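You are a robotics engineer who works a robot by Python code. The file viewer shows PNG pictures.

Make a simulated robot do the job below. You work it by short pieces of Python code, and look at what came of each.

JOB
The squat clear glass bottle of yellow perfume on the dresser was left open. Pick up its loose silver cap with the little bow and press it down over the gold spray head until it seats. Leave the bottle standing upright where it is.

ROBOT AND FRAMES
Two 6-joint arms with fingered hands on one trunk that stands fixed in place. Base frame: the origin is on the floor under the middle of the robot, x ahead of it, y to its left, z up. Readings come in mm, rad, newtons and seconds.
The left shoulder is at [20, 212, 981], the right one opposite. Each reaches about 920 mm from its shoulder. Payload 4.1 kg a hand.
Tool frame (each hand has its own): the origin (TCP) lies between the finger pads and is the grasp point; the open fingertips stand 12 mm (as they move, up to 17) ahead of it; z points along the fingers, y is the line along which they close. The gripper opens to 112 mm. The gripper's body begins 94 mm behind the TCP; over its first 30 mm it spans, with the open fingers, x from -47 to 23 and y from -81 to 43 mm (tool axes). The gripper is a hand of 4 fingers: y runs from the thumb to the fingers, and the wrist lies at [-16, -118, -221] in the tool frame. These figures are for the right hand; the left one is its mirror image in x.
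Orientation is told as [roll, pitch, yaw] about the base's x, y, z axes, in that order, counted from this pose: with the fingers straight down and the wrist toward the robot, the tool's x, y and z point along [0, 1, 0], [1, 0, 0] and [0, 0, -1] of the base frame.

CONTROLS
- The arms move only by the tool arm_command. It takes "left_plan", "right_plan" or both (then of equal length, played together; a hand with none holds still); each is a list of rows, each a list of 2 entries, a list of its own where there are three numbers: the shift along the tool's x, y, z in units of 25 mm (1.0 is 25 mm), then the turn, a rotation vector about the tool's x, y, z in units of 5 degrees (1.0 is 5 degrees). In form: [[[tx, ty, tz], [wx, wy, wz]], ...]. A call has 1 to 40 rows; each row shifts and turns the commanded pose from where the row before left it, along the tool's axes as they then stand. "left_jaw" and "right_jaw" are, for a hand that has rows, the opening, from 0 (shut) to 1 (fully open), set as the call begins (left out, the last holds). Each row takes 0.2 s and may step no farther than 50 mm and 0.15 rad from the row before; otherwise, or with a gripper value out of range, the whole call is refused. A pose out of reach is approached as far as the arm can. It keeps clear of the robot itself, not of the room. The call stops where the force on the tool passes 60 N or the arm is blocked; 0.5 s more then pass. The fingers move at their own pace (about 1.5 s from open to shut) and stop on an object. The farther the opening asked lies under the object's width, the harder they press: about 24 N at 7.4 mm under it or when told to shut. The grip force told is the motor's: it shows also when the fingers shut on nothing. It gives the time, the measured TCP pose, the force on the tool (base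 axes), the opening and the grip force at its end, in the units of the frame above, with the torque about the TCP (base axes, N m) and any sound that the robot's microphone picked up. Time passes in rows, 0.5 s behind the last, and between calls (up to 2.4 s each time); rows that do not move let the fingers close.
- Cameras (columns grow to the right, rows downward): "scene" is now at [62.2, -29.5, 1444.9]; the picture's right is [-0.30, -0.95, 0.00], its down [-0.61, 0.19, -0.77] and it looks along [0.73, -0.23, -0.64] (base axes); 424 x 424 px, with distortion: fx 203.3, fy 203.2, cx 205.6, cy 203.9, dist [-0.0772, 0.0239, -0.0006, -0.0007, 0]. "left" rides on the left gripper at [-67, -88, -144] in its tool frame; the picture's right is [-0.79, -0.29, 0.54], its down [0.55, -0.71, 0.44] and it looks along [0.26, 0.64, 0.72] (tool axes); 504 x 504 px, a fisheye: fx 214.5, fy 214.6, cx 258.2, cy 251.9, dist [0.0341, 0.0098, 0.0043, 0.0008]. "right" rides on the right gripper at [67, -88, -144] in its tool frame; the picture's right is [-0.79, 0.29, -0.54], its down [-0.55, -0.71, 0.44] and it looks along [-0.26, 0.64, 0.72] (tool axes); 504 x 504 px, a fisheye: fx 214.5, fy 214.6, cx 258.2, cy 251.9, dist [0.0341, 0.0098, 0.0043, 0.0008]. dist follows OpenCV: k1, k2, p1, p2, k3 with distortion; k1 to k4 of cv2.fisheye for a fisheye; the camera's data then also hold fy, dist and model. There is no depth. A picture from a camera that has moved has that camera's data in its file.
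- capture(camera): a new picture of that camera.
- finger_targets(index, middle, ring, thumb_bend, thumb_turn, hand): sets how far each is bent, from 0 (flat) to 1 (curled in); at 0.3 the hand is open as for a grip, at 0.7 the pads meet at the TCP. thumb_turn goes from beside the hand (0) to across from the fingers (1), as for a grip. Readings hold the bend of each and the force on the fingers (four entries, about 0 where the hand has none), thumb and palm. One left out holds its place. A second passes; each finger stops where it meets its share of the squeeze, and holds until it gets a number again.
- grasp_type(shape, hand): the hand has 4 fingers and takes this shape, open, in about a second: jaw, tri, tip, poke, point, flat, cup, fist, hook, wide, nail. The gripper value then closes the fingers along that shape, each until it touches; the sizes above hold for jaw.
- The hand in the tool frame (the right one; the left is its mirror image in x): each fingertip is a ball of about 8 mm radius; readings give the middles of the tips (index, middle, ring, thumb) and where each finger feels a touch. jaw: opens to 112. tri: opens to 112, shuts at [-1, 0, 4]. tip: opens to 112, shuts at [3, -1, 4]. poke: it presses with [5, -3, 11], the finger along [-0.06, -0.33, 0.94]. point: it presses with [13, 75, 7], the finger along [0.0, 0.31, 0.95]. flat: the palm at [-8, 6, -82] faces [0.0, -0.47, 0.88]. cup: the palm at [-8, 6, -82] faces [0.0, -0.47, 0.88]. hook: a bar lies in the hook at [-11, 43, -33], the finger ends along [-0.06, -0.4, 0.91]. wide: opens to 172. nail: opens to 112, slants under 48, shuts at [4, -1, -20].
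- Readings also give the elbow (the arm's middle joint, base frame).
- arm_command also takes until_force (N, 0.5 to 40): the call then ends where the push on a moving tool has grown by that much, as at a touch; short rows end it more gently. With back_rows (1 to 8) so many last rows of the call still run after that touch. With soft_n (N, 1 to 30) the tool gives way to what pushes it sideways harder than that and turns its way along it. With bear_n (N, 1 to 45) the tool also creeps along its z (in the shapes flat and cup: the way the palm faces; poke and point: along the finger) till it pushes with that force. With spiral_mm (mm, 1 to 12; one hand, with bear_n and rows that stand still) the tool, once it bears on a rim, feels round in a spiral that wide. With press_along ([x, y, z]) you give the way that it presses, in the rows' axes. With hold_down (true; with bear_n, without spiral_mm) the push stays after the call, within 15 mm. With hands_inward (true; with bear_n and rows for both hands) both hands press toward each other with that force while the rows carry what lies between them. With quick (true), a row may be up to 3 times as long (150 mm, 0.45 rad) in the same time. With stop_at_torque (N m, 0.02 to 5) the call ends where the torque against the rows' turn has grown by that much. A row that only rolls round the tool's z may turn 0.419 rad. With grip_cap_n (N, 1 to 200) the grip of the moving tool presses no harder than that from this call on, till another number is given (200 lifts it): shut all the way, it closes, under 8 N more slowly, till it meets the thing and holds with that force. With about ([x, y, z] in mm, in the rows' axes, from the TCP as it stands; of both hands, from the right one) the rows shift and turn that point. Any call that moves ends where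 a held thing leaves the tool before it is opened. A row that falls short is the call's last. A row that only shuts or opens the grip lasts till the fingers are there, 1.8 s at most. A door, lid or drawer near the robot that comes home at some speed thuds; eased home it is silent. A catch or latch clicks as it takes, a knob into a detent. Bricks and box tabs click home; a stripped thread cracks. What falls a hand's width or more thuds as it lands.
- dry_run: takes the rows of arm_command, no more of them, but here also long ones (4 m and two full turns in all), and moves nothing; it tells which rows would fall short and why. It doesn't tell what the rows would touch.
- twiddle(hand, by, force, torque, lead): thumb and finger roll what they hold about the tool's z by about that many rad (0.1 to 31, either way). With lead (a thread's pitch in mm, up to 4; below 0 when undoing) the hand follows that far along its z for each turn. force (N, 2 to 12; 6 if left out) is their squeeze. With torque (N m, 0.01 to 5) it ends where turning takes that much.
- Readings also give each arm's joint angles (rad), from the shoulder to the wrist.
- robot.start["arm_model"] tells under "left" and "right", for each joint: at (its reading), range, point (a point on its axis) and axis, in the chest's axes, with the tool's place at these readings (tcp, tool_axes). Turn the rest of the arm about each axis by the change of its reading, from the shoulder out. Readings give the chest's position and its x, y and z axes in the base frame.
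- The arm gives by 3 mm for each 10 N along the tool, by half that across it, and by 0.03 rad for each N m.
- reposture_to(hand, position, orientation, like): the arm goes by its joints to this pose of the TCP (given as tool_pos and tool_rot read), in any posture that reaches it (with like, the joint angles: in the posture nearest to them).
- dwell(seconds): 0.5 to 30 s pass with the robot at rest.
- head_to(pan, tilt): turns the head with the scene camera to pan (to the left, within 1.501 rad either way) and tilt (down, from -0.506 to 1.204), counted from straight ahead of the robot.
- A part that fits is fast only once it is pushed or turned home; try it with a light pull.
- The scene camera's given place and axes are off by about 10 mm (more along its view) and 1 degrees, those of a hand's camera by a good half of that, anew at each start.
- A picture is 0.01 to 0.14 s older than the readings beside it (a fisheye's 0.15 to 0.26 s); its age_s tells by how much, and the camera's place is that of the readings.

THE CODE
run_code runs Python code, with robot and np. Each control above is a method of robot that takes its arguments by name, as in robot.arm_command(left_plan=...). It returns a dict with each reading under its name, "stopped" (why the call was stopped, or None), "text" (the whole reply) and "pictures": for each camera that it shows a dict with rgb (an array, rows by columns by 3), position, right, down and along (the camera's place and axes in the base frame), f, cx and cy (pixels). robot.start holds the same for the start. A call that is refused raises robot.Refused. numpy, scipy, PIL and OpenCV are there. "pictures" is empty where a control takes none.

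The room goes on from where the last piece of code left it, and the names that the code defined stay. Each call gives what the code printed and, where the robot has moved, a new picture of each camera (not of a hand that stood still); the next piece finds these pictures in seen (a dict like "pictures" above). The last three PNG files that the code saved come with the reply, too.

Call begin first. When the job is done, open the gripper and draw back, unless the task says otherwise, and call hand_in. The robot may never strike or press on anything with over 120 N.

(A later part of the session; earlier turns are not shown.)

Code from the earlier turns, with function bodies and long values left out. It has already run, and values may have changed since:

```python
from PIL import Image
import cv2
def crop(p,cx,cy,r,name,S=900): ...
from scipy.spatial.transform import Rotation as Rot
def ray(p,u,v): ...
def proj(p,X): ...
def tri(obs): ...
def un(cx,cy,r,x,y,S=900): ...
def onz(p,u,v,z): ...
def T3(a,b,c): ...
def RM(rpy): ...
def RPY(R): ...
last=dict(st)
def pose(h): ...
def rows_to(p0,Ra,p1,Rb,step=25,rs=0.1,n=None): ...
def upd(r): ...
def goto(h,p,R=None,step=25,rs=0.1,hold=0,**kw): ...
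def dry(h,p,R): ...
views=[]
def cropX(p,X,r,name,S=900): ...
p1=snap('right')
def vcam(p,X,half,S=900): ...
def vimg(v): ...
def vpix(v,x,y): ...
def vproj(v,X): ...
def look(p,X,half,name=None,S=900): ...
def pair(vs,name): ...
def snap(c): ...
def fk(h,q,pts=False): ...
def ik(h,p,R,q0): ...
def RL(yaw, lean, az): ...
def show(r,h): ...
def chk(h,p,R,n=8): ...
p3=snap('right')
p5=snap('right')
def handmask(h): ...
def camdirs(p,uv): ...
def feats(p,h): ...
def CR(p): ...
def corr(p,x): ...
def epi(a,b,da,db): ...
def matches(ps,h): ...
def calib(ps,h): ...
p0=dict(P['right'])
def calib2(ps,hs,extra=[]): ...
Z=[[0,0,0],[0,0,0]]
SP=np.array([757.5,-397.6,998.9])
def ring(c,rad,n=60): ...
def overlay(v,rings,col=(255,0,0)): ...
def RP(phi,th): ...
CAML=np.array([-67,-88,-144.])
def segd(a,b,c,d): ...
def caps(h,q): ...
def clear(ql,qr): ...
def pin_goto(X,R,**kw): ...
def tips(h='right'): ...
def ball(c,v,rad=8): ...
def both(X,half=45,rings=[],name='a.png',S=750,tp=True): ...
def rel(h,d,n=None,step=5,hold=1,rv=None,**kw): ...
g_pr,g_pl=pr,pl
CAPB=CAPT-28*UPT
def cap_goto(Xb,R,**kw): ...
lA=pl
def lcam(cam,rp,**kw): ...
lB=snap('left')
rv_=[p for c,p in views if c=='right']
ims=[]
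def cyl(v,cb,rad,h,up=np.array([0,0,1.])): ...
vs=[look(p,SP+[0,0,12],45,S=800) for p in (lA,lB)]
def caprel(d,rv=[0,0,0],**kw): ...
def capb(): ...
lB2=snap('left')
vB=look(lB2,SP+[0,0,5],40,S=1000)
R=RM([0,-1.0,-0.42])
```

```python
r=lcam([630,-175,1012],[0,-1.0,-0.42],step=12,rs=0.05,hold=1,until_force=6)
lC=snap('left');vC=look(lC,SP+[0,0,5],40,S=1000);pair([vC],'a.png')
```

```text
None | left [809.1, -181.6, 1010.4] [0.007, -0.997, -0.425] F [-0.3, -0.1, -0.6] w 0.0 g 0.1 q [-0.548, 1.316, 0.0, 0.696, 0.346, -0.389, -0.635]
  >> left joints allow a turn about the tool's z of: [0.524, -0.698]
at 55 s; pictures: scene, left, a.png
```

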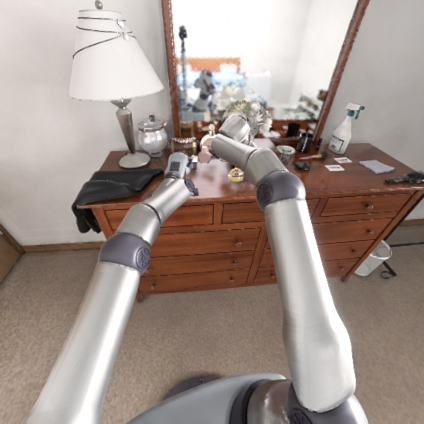

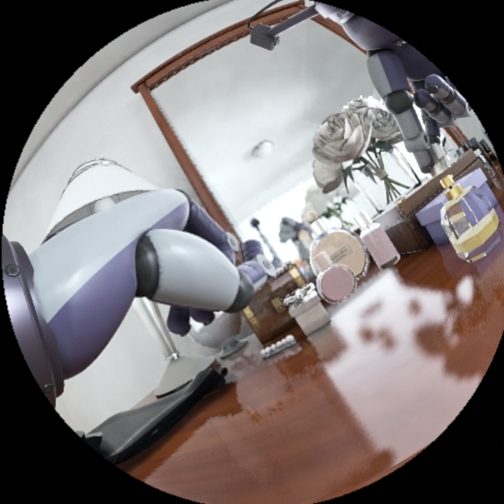

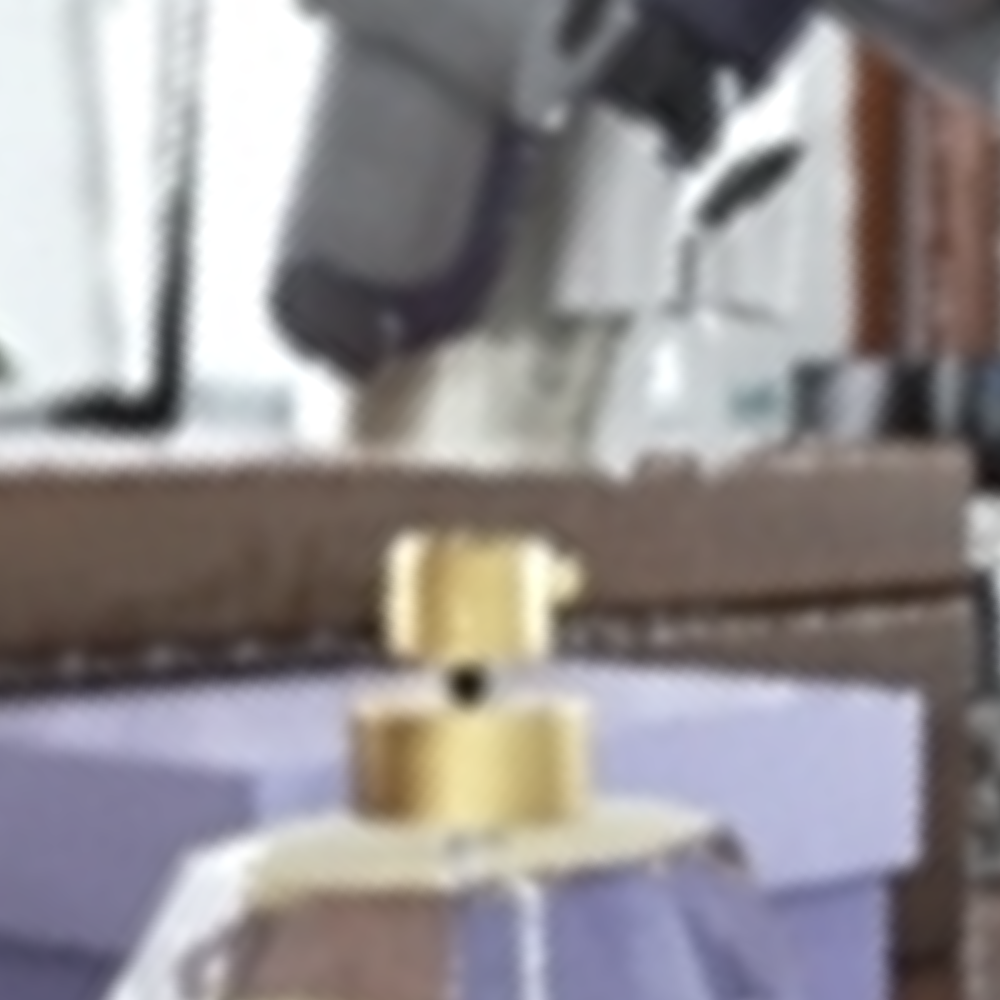

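```python
r=caprel([2.6,-0.6,-1.5],n=2,until_force=2);print(capb())
r=rel('left',[0,0,32],step=10)
lC2=snap('left');vC=look(lC2,SP+[0,0,5],40,S=1000);pair([vC],'a.png')
```

```text
None | right [755.9, -399.0, 1019.4] [0.518, 0.069, -1.504] F [0.4, 0.1, 0.2] w 21.1 g 6.5 q [-0.04, 0.892, 0.0, 0.846, -1.054, 1.068, 2.028]
  >> right joints allow a turn about the tool's z of: [0.0, -1.047]
[ 759.61 -399.64 1003.94]
None | left [808.9, -184.4, 1041.2] [0.005, -0.998, -0.423] F [-1.1, -0.9, -0.2] w 0.0 g 0.0 q [-0.56, 1.292, 0.0, 0.614, 0.497, -0.298, -0.792]
  >> left joints allow a turn about the tool's z of: [0.0, -0.698]
at 57 s; pictures: scene, right, left, a.png
```

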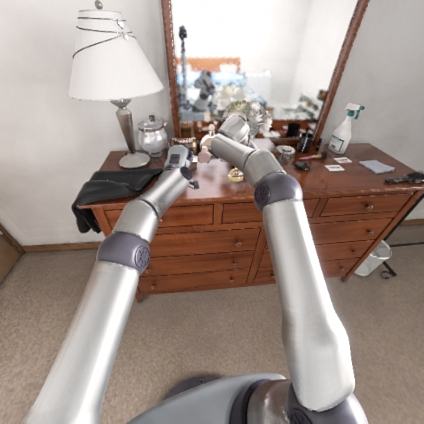

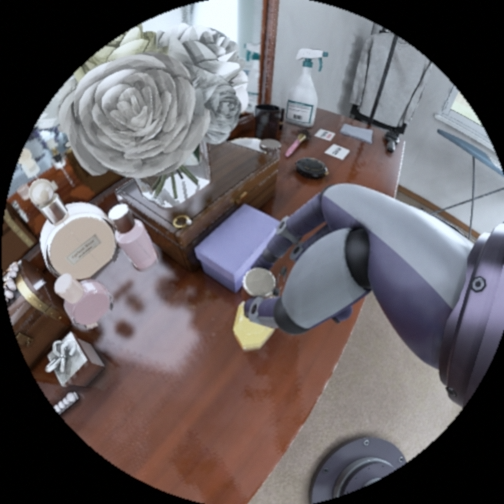

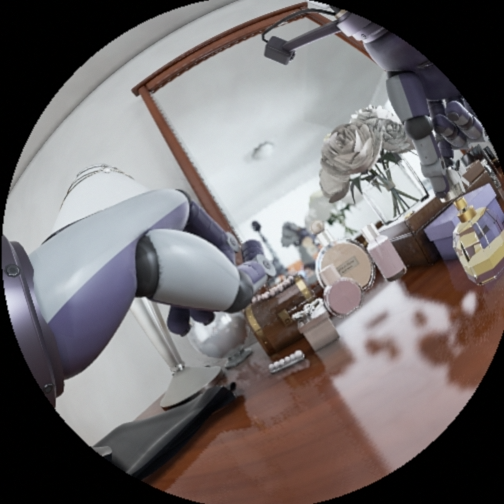

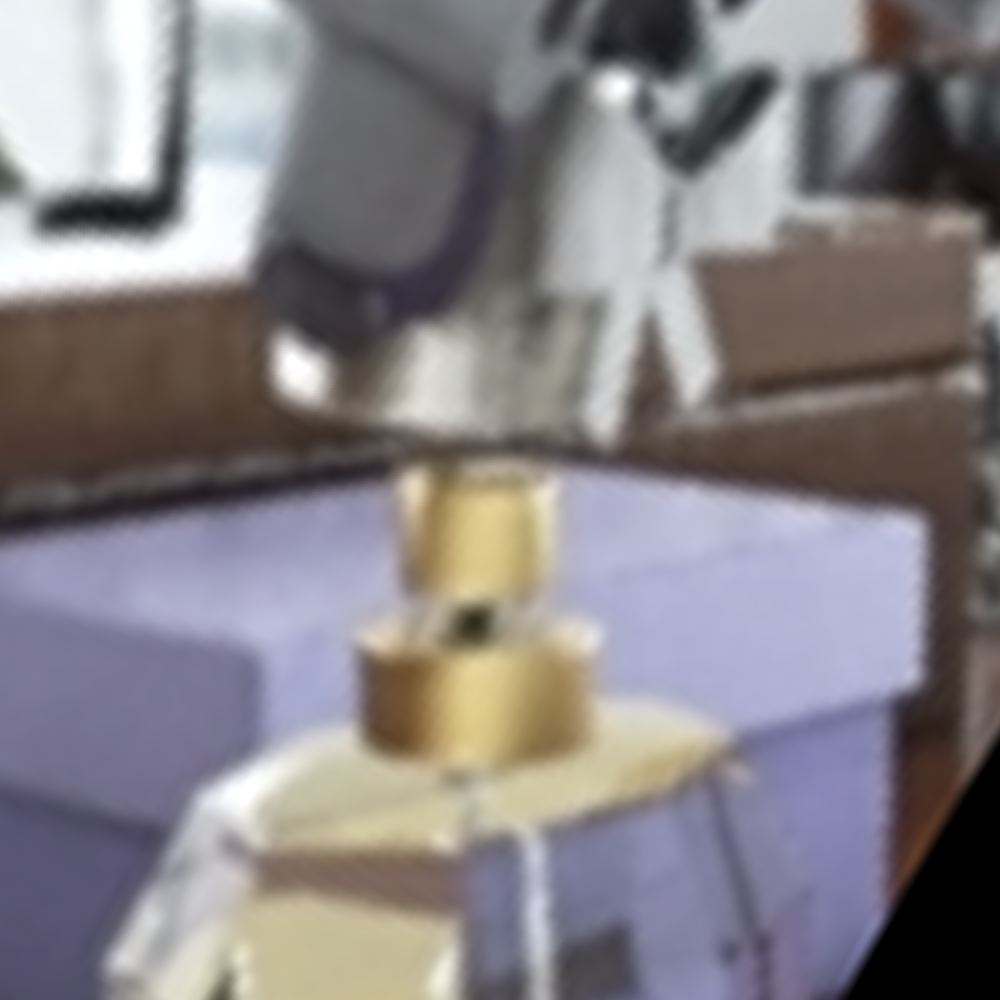

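```python
v=look(lC2,SP+[0,0,5],25,S=750)
def at(v,x,y,ref):
    d=v['a']+(x-v['S']/2)/v['f']*v['rt']+(y-v['S']/2)/v['f']*v['dn'];h=v['a'].copy();h[2]=0
    return v['o']+d*((np.array(ref)-v['o'])@h)/(d@h)
cb=at(vC,434,410,SP);col=at(vC,478,730,SP)
vs=[]
for t in (0,5.5):
    up=np.array([0,0,1.])+np.radians(t)*v['rt'];up/=np.linalg.norm(up)
    vs.append(overlay(v,cyl(v,cb,13,27,up)+cyl(v,col,9.4,8)))
pair(vs,'a.png')
rv_=[p for c,p in views if c=='right'];pr=snap('right')
ims=[cv2.resize(p['rgb'][258:322,230:294].astype('uint8'),None,fx=8,fy=8,interpolation=cv2.INTER_CUBIC) for p in (g_pr,rv_[-1],pr)]
Image.fromarray(np.hstack(ims)).save('b.png')
```

```text
at 57 s; pictures: a.png, b.png
```

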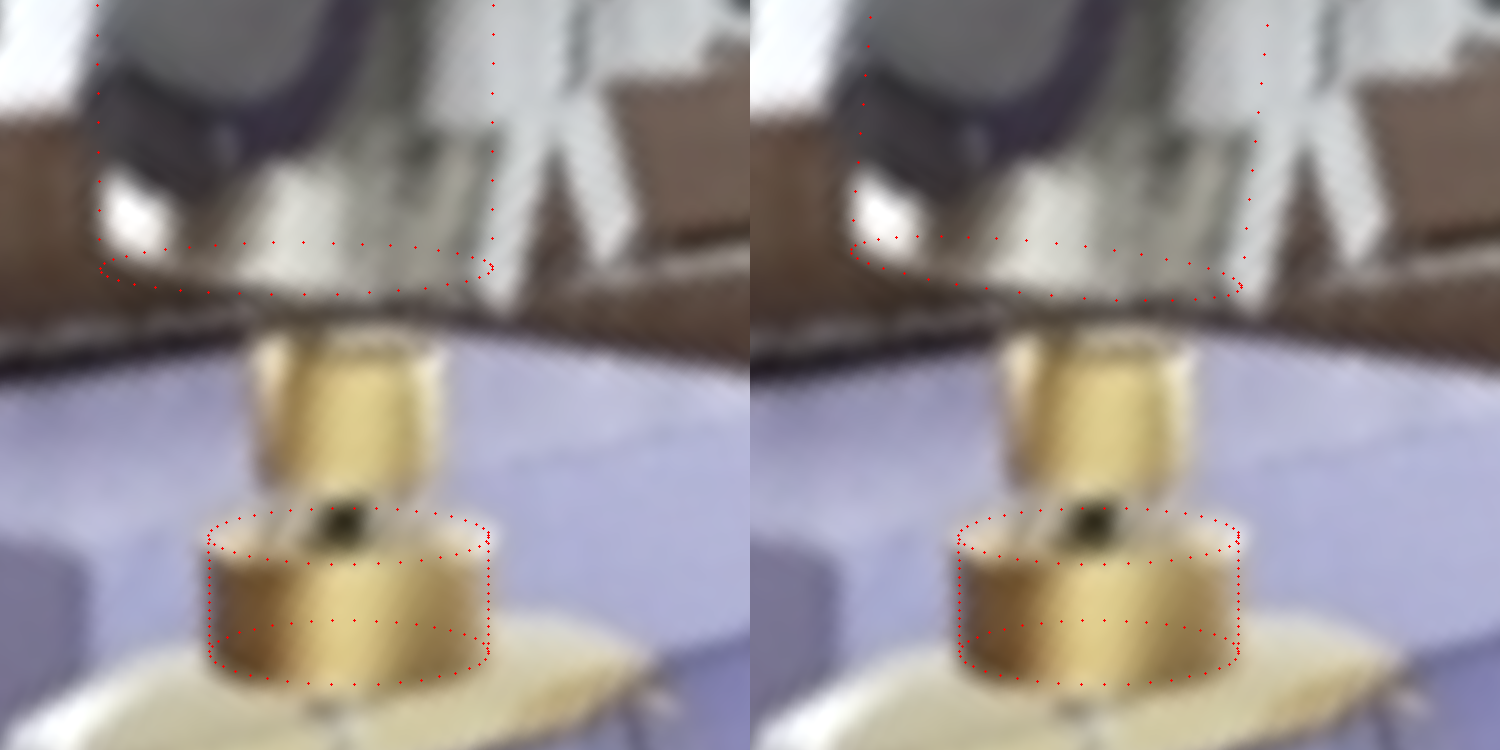

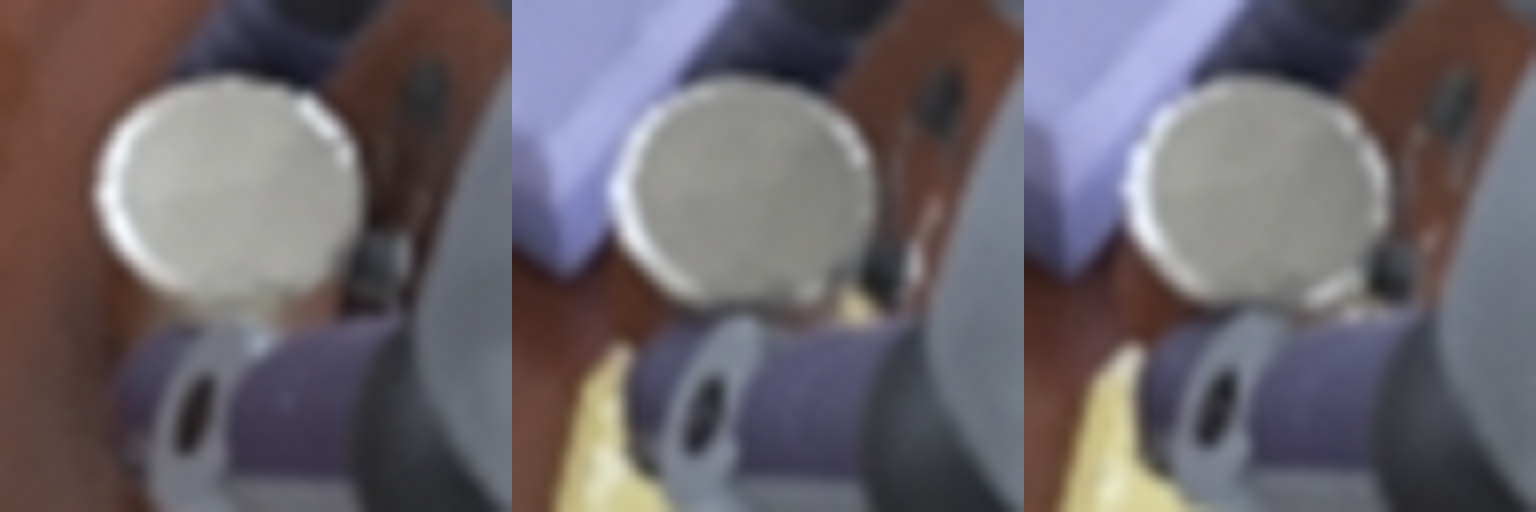

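```python
p,R=pose('right');f_=np.array([0.976,0.22,0]);CAPB=CAPB+R.T@f_*1.7
Q=Rot.from_rotvec([0,0,0.2])*Rot.from_rotvec(np.array([-0.22,0.976,0])*0.105)
Rn=Q.as_matrix()@R;print(ik('right',capb()+[-4,0,0]-Rn@CAPB,Rn,last['right_joint angles']),capb())
r=caprel([-4,0,0.5],Q.as_rotvec(),n=6,until_force=3);print(capb(),r['right_finger forces'])
lC3=snap('left');vC=look(lC3,SP+[0,0,5],40,S=1000)
v=look(lC3,SP+[0,0,5],25,S=750);w=overlay(v,cyl(v,col+[0,0,26],13,27)+cyl(v,col,9.4,8));pair([v,w],'a.png')
```

```text
(array([-0.03,  0.92,  0.  ,  0.72, -0.93,  1.08,  1.67]), np.float64(4.4355280522270647e-13)) [ 761.17 -399.26 1004.04]
None | right [754.2, -399.6, 1019.5] [0.42, 0.052, -1.312] F [0.7, -0.3, -0.3] w 21.2 g 6.1 q [-0.026, 0.913, 0.0, 0.738, -0.937, 1.065, 1.689]
  >> right joints allow a turn about the tool's z of: [0.0, -0.873]
[ 758.1  -399.46 1003.6 ] [5.6, 0.0, 0.0, 0.0, 6.2, 0.1]
at 59 s; pictures: scene, right, a.png
```

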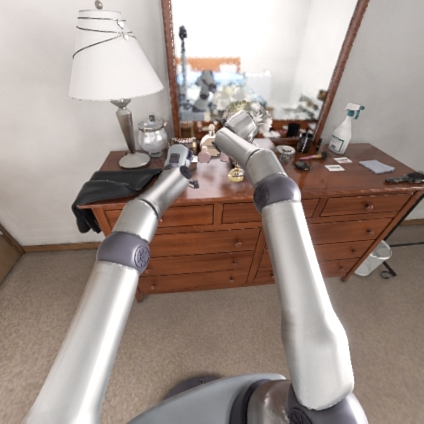

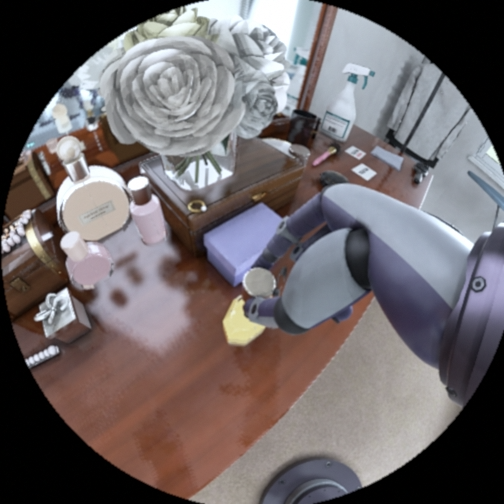

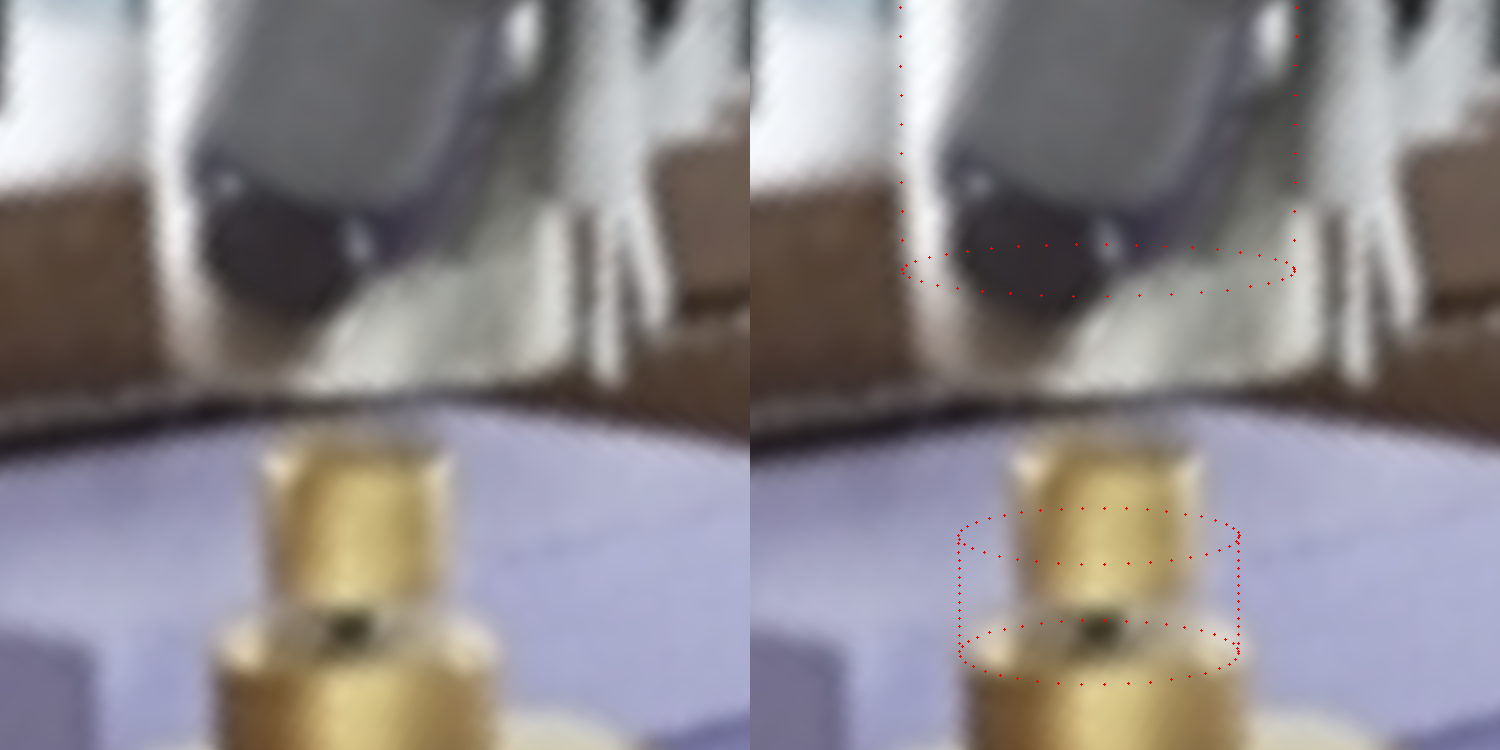

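```python
r=caprel([0.7,0.3,-15],n=8,until_force=1.5,hold=2);print(capb(),r['right_finger forces'])
lC4=snap('left');v=look(lC4,SP+[0,0,-5],30,S=1000);pair([v],'a.png')
```

```text
None | right [753.1, -400.2, 1005.5] [0.42, 0.052, -1.312] F [-0.1, -0.8, -0.5] w 21.6 g 6.2 q [-0.012, 0.894, 0.0, 0.826, -0.967, 1.014, 1.747]
   right_mean force: [0.02, 0.19, 0.1]
  >> right joints allow a turn about the tool's z of: [0.0, -0.873]
[ 757.   -400.06  989.6 ] [5.8, 0.0, 0.0, 0.0, 6.4, 0.0]
at 61 s; pictures: scene, right, a.png
```

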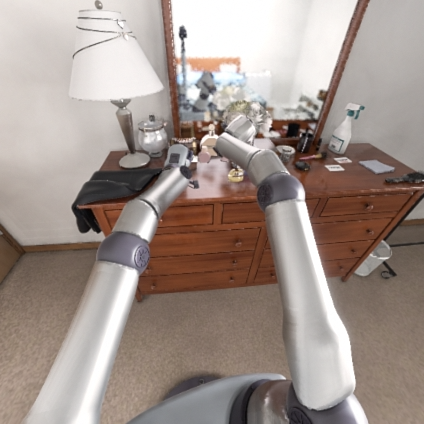

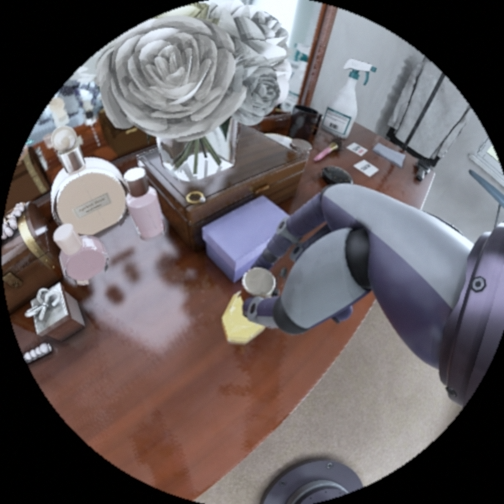

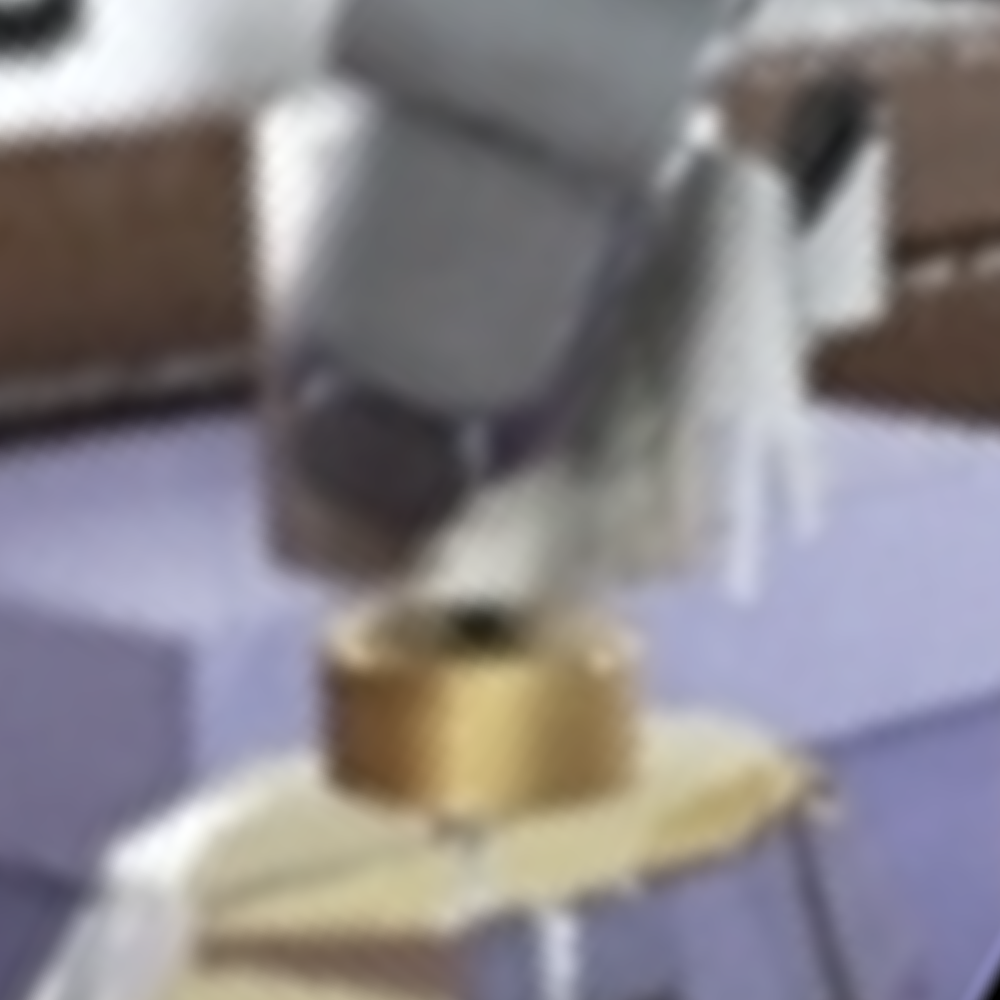

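```python
r=caprel([0.6,0.2,-14],n=14,until_force=2.5,hold=2);print(capb(),r['right_finger forces'],r['right_moment'])
lC5=snap('left');v=look(lC5,SP+[0,0,-5],30,S=1000);pair([v],'a.png')
```

```text
stopped in row 7 (right hand): the force on the tool changed by as much as was asked; the commanded pose now lies on the row's line, as far along as the tool got | right [753.5, -399.5, 1000.9] [0.422, 0.052, -1.312] F [0.2, 0.2, 0.4] w 23.2 g 8.7 q [-0.012, 0.892, 0.0, 0.841, -0.974, 1.005, 1.761]
  >> right joints allow a turn about the tool's z of: [0.0, -0.873]
  >> stopped in row 7 (right hand): the force on the tool changed by as much as was asked; the commanded pose now lies on the row's line, as far along as the tool got
[ 757.43 -399.35  985.01] [7.6, 0.1, 0.0, 0.1, 8.1, 0.0] [0.0, 0.01, 0.01]
at 63 s; pictures: scene, right, a.png
```

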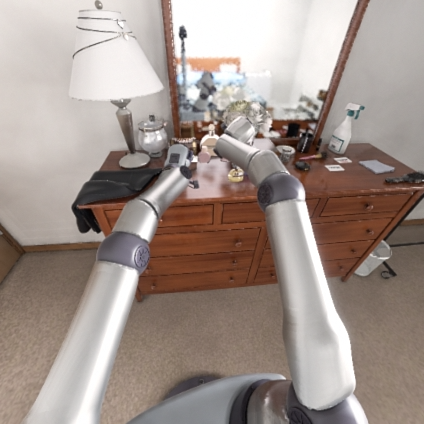

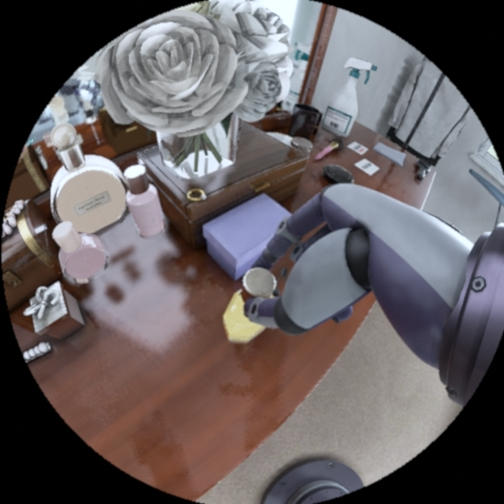

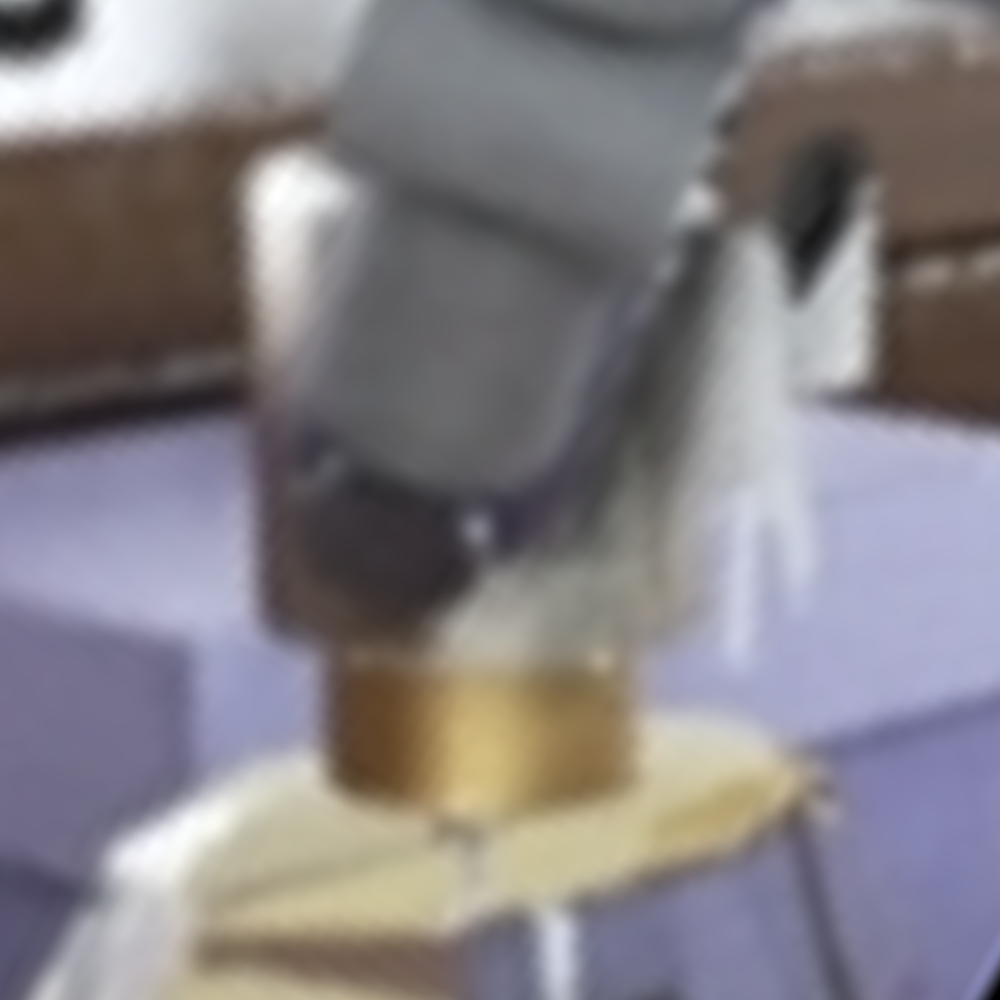

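```python
R=RM([0,-1.0,0]);q,e=ik('left',np.array([545,-315,1018])-R@CAML,R,[-0.8,1.4,0,0.6,1.1,-0.9,-1.3]);print(q,e,clear(q,np.array(last['right_joint angles'])))
r=lcam([545,-315,1018],[0,-1.0,0],step=16,rs=0.06,hold=3)
lB3=snap('left');v=look(lB3,SP+[0,0,-5],30,S=1000);pair([v],'a.png')
```

```text
[-0.82  1.39  0.    0.6   1.11 -0.92 -1.31] 4.542839161569712e-13 49.458885760144966
None | left [711.6, -247.5, 1014.1] [0.002, -1.002, 0.004] F [0.5, 0.5, 1.1] w 0.0 g 0.1 q [-0.822, 1.389, 0.0, 0.606, 1.112, -0.923, -1.311]
   left_mean force: [0.23, 0.13, 0.28]
  >> left joints allow a turn about the tool's z of: [0.873, -0.175]
at 65 s; pictures: scene, right, left, a.png
```

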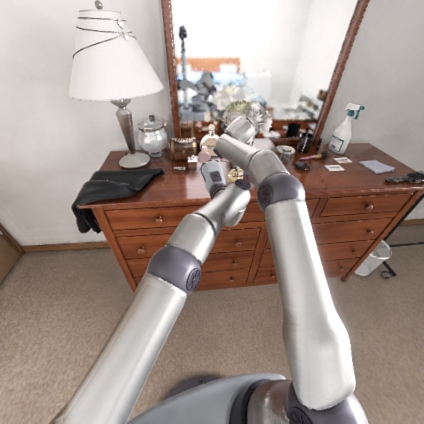

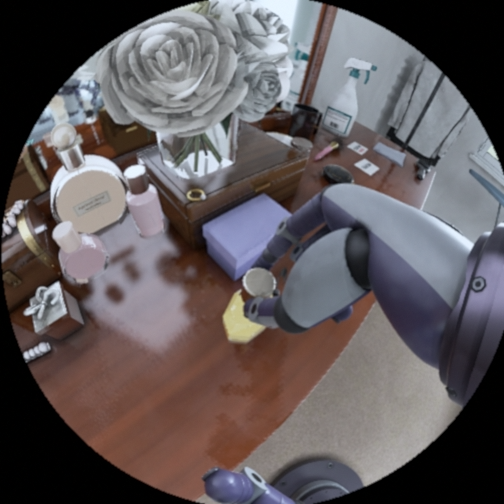

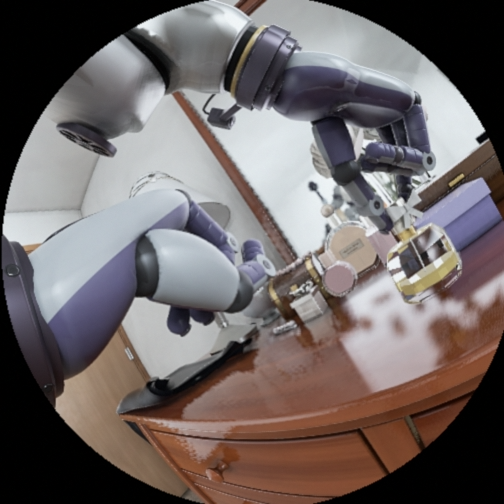

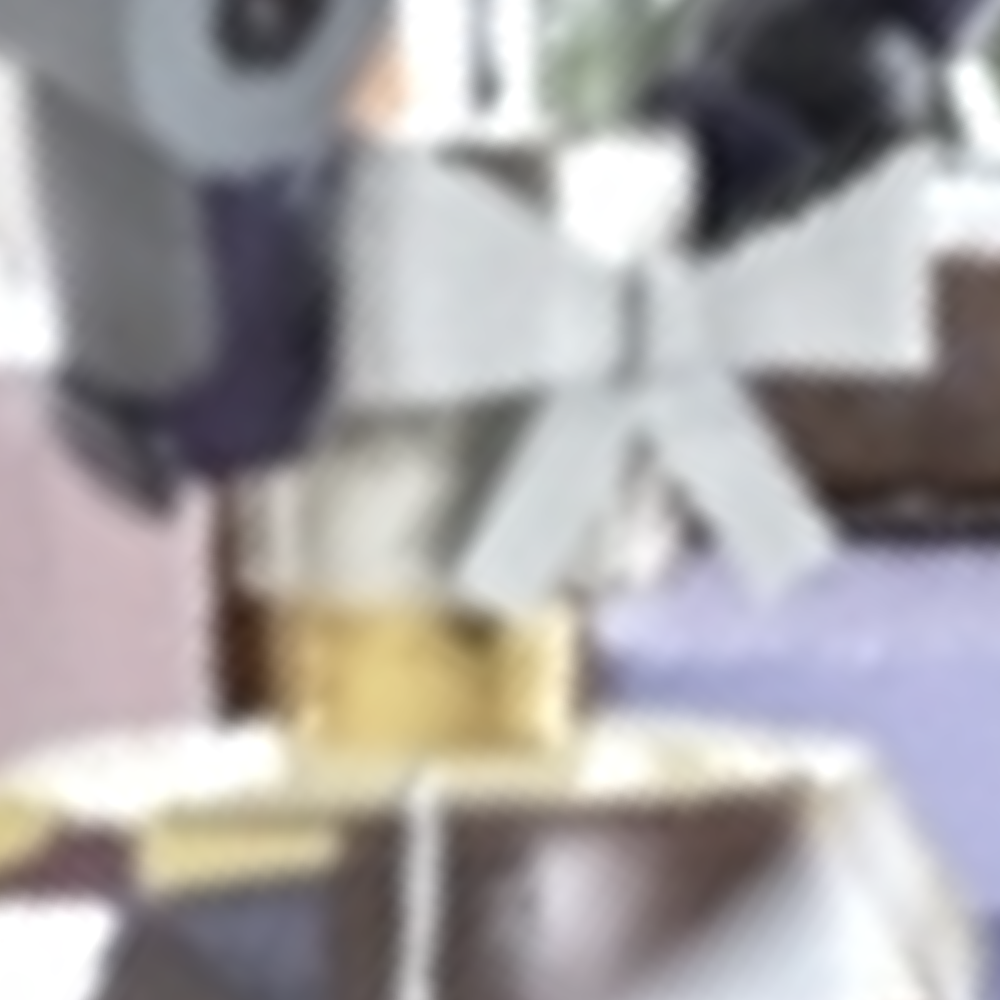

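```python
r=caprel([-1.0,2.3,1.5],n=2,hold=2);print(capb(),r['right_finger forces'])
lB4=snap('left');v=look(lB4,SP+[0,0,-5],30,S=1000);pair([v],'a.png')
```

```text
None | right [754.4, -396.7, 1002.1] [0.42, 0.052, -1.312] F [-0.3, 1.0, 0.2] w 19.8 g 6.1 q [-0.017, 0.888, 0.0, 0.85, -0.977, 1.007, 1.768]
   right_mean force: [0.08, 0.19, -0.46]
  >> right joints allow a turn about the tool's z of: [0.0, -0.873]
[ 758.3  -396.56  986.2 ] [5.7, 0.0, 0.0, 0.0, 6.0, 0.0]
at 66 s; pictures: scene, a.png
```

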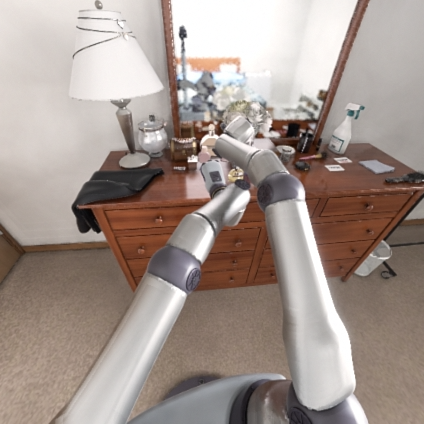

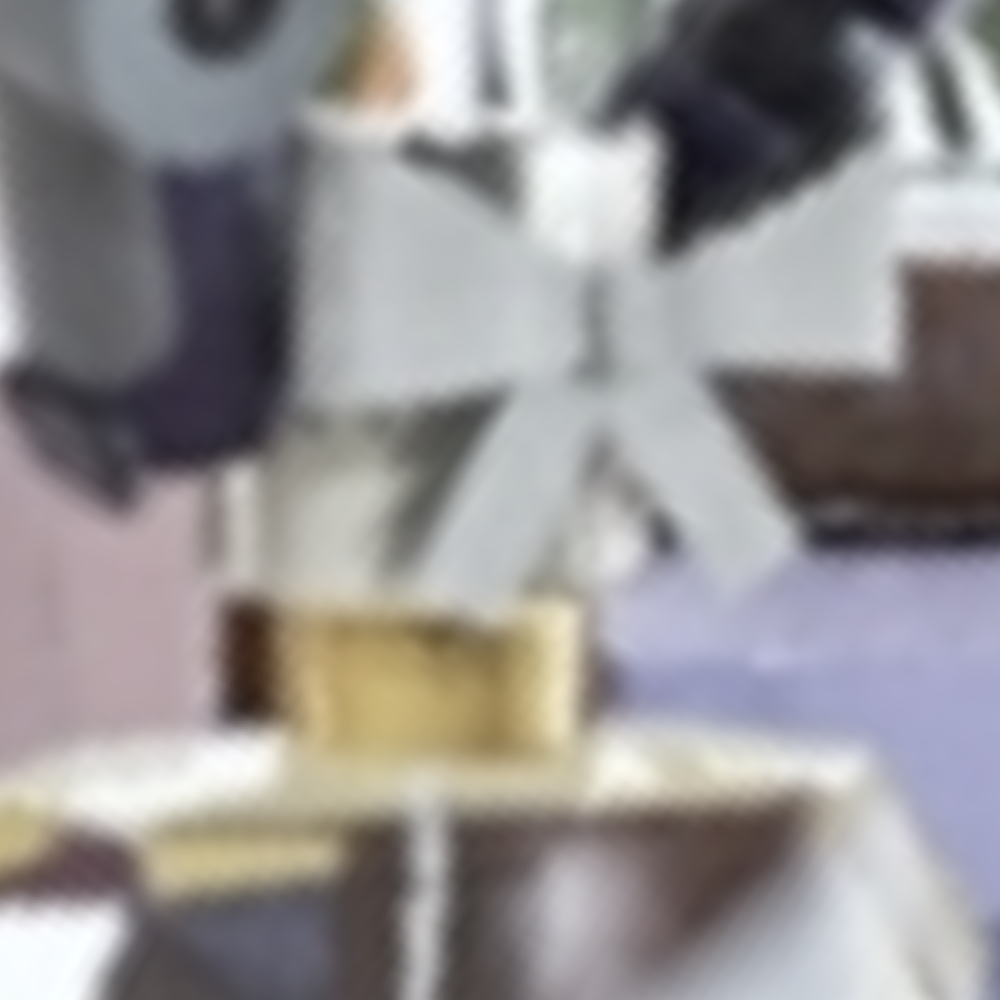

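```python
r=caprel([-0.3,0,-11],n=11,until_force=3,hold=2);print(capb(),r['right_finger forces'],r['right_moment'])
lB5=snap('left');v=look(lB5,SP+[0,0,-5],30,S=1000);pair([v],'a.png')
```

```text
stopped in row 4 (right hand): the force on the tool changed by as much as was asked; the commanded pose now lies on the row's line, as far along as the tool got | right [753.2, -396.5, 1001.5] [0.422, 0.052, -1.312] F [0.6, 0.4, 1.2] w 22.1 g 8.3 q [-0.016, 0.887, 0.0, 0.857, -0.981, 1.002, 1.773]
  >> right joints allow a turn about the tool's z of: [0.0, -0.873]
  >> stopped in row 4 (right hand): the force on the tool changed by as much as was asked; the commanded pose now lies on the row's line, as far along as the tool got
[ 757.13 -396.35  985.61] [8.1, 0.1, 0.0, 0.1, 8.6, 0.1] [-0.01, 0.03, 0.0]
at 67 s; pictures: scene, a.png
```

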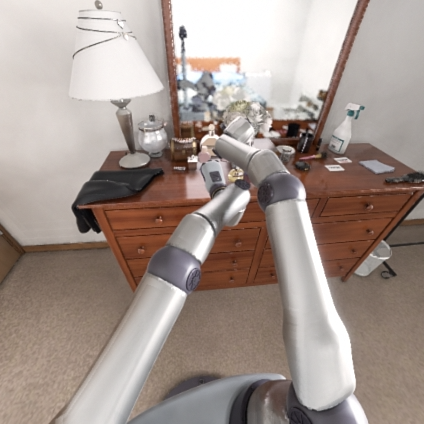

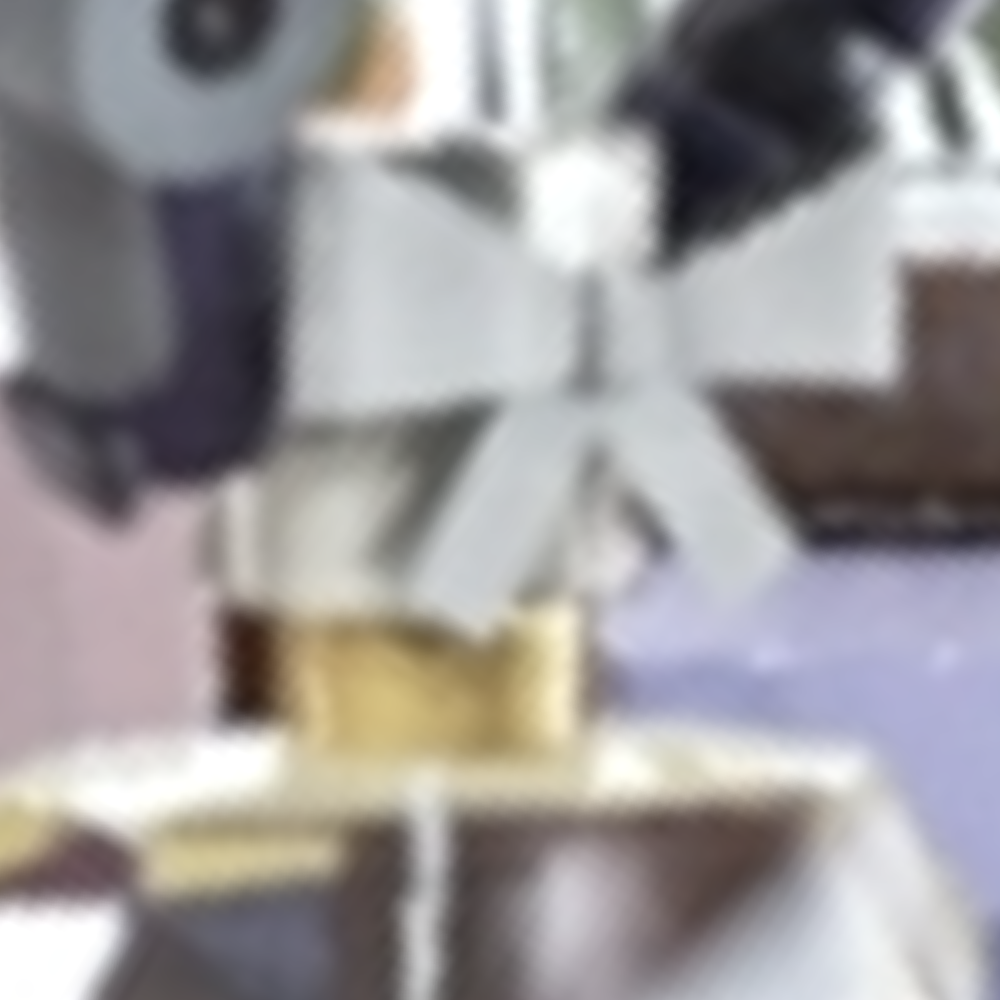

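```python
def q_rel(d,n,**kw):
    p,R=pose('right');rows=rows_to(p,R,p+np.array(d,float),R,n=n)
    return upd(robot.arm_command(right_plan=rows,**kw))
off=np.zeros(2)
for tgt in [(-1.1,-0.2),(-1.0,-1.2),(-2.1,-0.3),(0.2,-1.1)]:
    d=np.array(tgt)-off;off=np.array(tgt)
    q_rel([d[0],d[1],1.5],1)
    r=q_rel([0,0,-6],6,until_force=2.5)
    print(tgt,(r['stopped'] or 'free')[:18],capb(),r['right_contact_force'],r['right_grip_force'])
    if capb()[2]<983.5:break
lB6=snap('left');v=look(lB6,SP+[0,0,-5],30,S=1000);pair([v],'a.png')
```

```text
(-1.1, -0.2) free [ 755.6  -397.36  981.4 ] [-0.6, 0.1, 0.0] 6.2
at 70 s; pictures: scene, right, a.png
```

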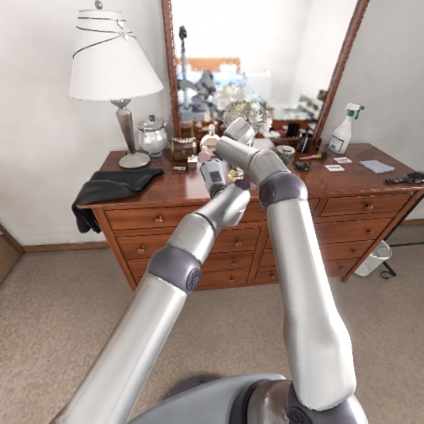

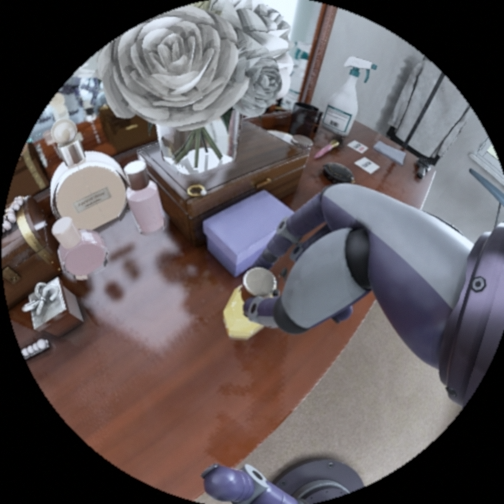

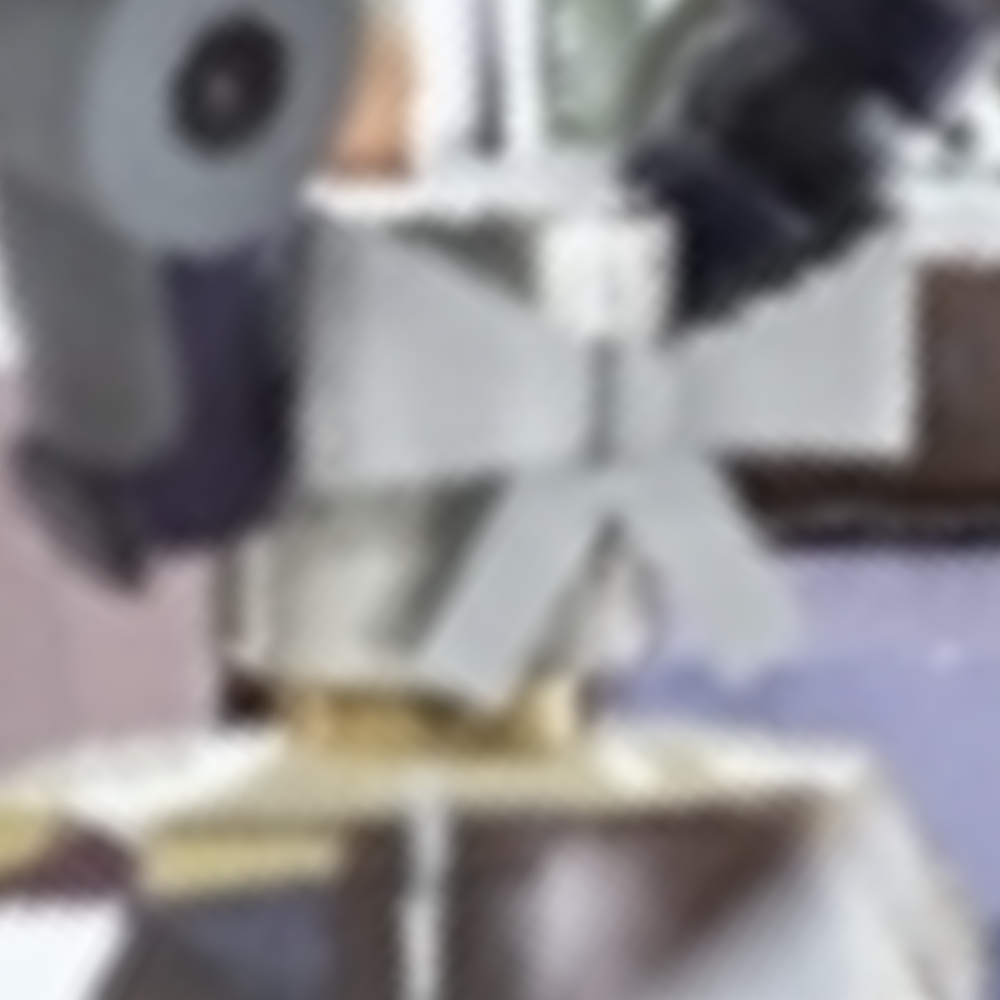

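```python
r=caprel([0,0,-9],n=12,until_force=6,hold=2,grip_cap_n=25);print(capb(),r['right_finger forces'],r['right_moment'])
lB7=snap('left');v=look(lB7,SP+[0,0,-5],30,S=1000);pair([v],'a.png')
```

```text
stopped in row 13 (right hand): the force on the tool changed by as much as was asked; the commanded pose now lies on the row's line, as far along as the tool got | right [753.2, -396.4, 992.0] [0.428, 0.051, -1.314] F [1.0, 0.6, 2.0] w 19.6 g 23.5 q [-0.007, 0.869, 0.0, 0.929, -1.012, 0.962, 1.826]
  >> right joints allow a turn about the tool's z of: [0.0, -1.047]
  >> stopped in row 13 (right hand): the force on the tool changed by as much as was asked; the commanded pose now lies on the row's line, as far along as the tool got
[ 757.23 -396.25  976.13] [22.6, 0.1, 0.0, 0.1, 23.1, 0.0] [0.03, 0.02, 0.03]
at 73 s; pictures: scene, right, a.png
```

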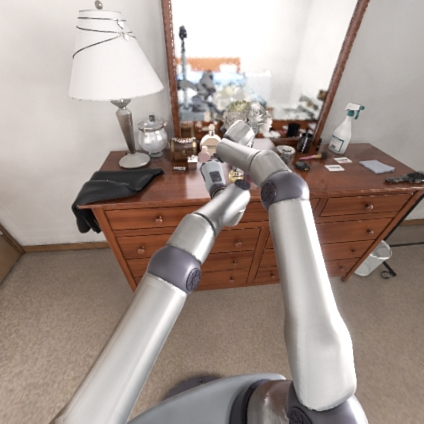

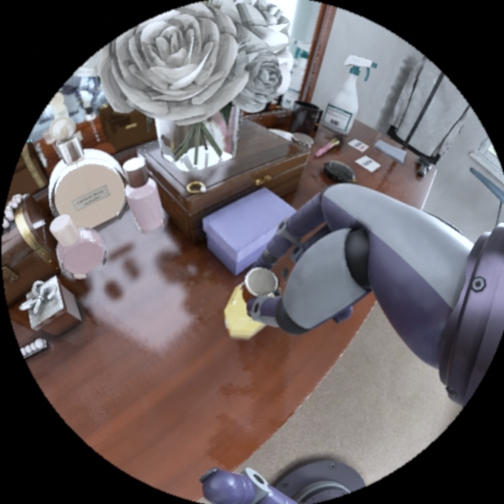

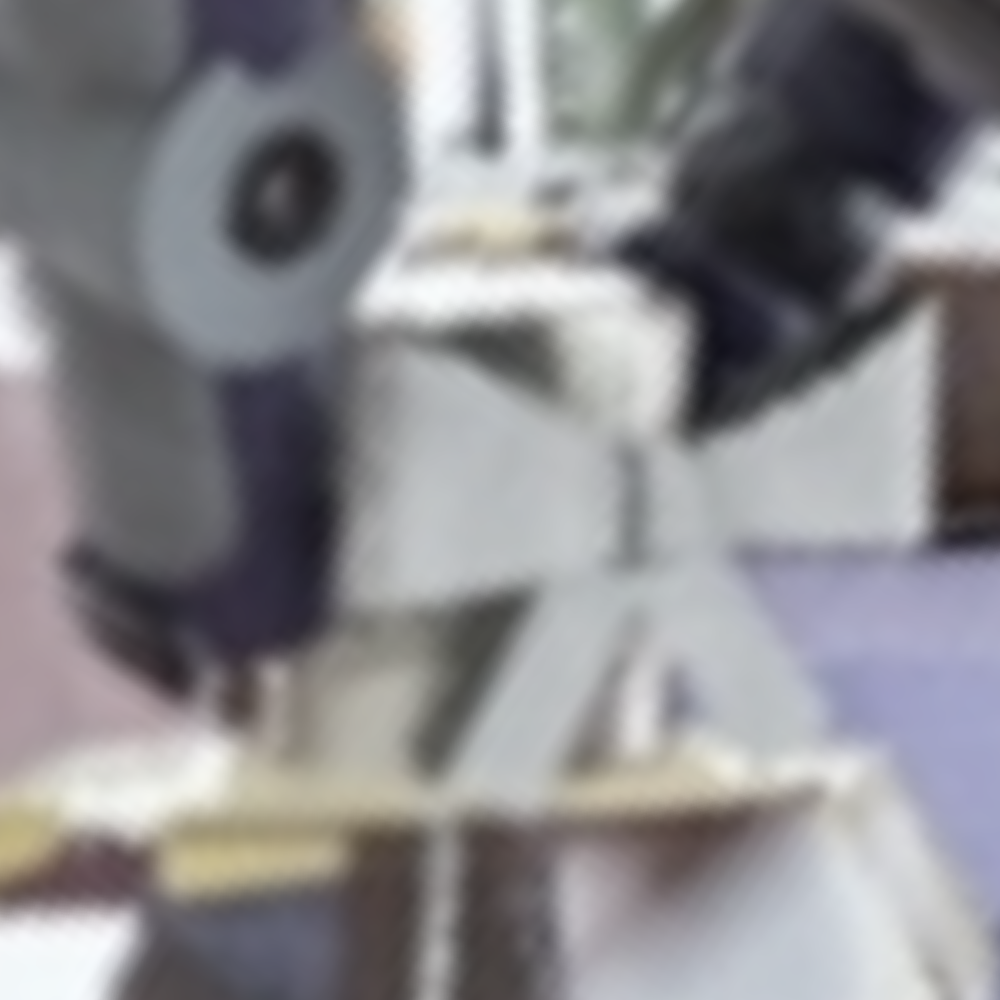

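```python
p,R=pose('right');dn=[float(a) for a in R.T@np.array([0,0,-1.])]
r=upd(robot.arm_command(right_plan=[Z]*10,bear_n=18,press_along=dn));show(r,'right');print(capb(),r['right_finger forces'],r['right_moment'])
lB8=snap('left');v=look(lB8,SP+[0,0,-5],30,S=750);v2=look(lB8,SP+[0,0,-30],65,S=750);pair([v,v2],'a.png')
```

```text
None | right [752.9, -397.8, 990.5] [0.438, 0.048, -1.311] F [1.6, 0.4, 17.1] w 21.0 g 24.1 q [-0.002, 0.857, 0.0, 0.97, -1.037, 0.934, 1.862]
   right_mean force: [0.6, 0.97, 14.84]
  >> right joints allow a turn about the tool's z of: [0.175, -0.873]
  >> heard: snap
[ 757.1  -397.64  974.68] [26.2, 0.0, 0.0, 0.0, 29.0, 0.0] [0.07, 0.02, -0.03]
at 75 s; pictures: scene, a.png
```

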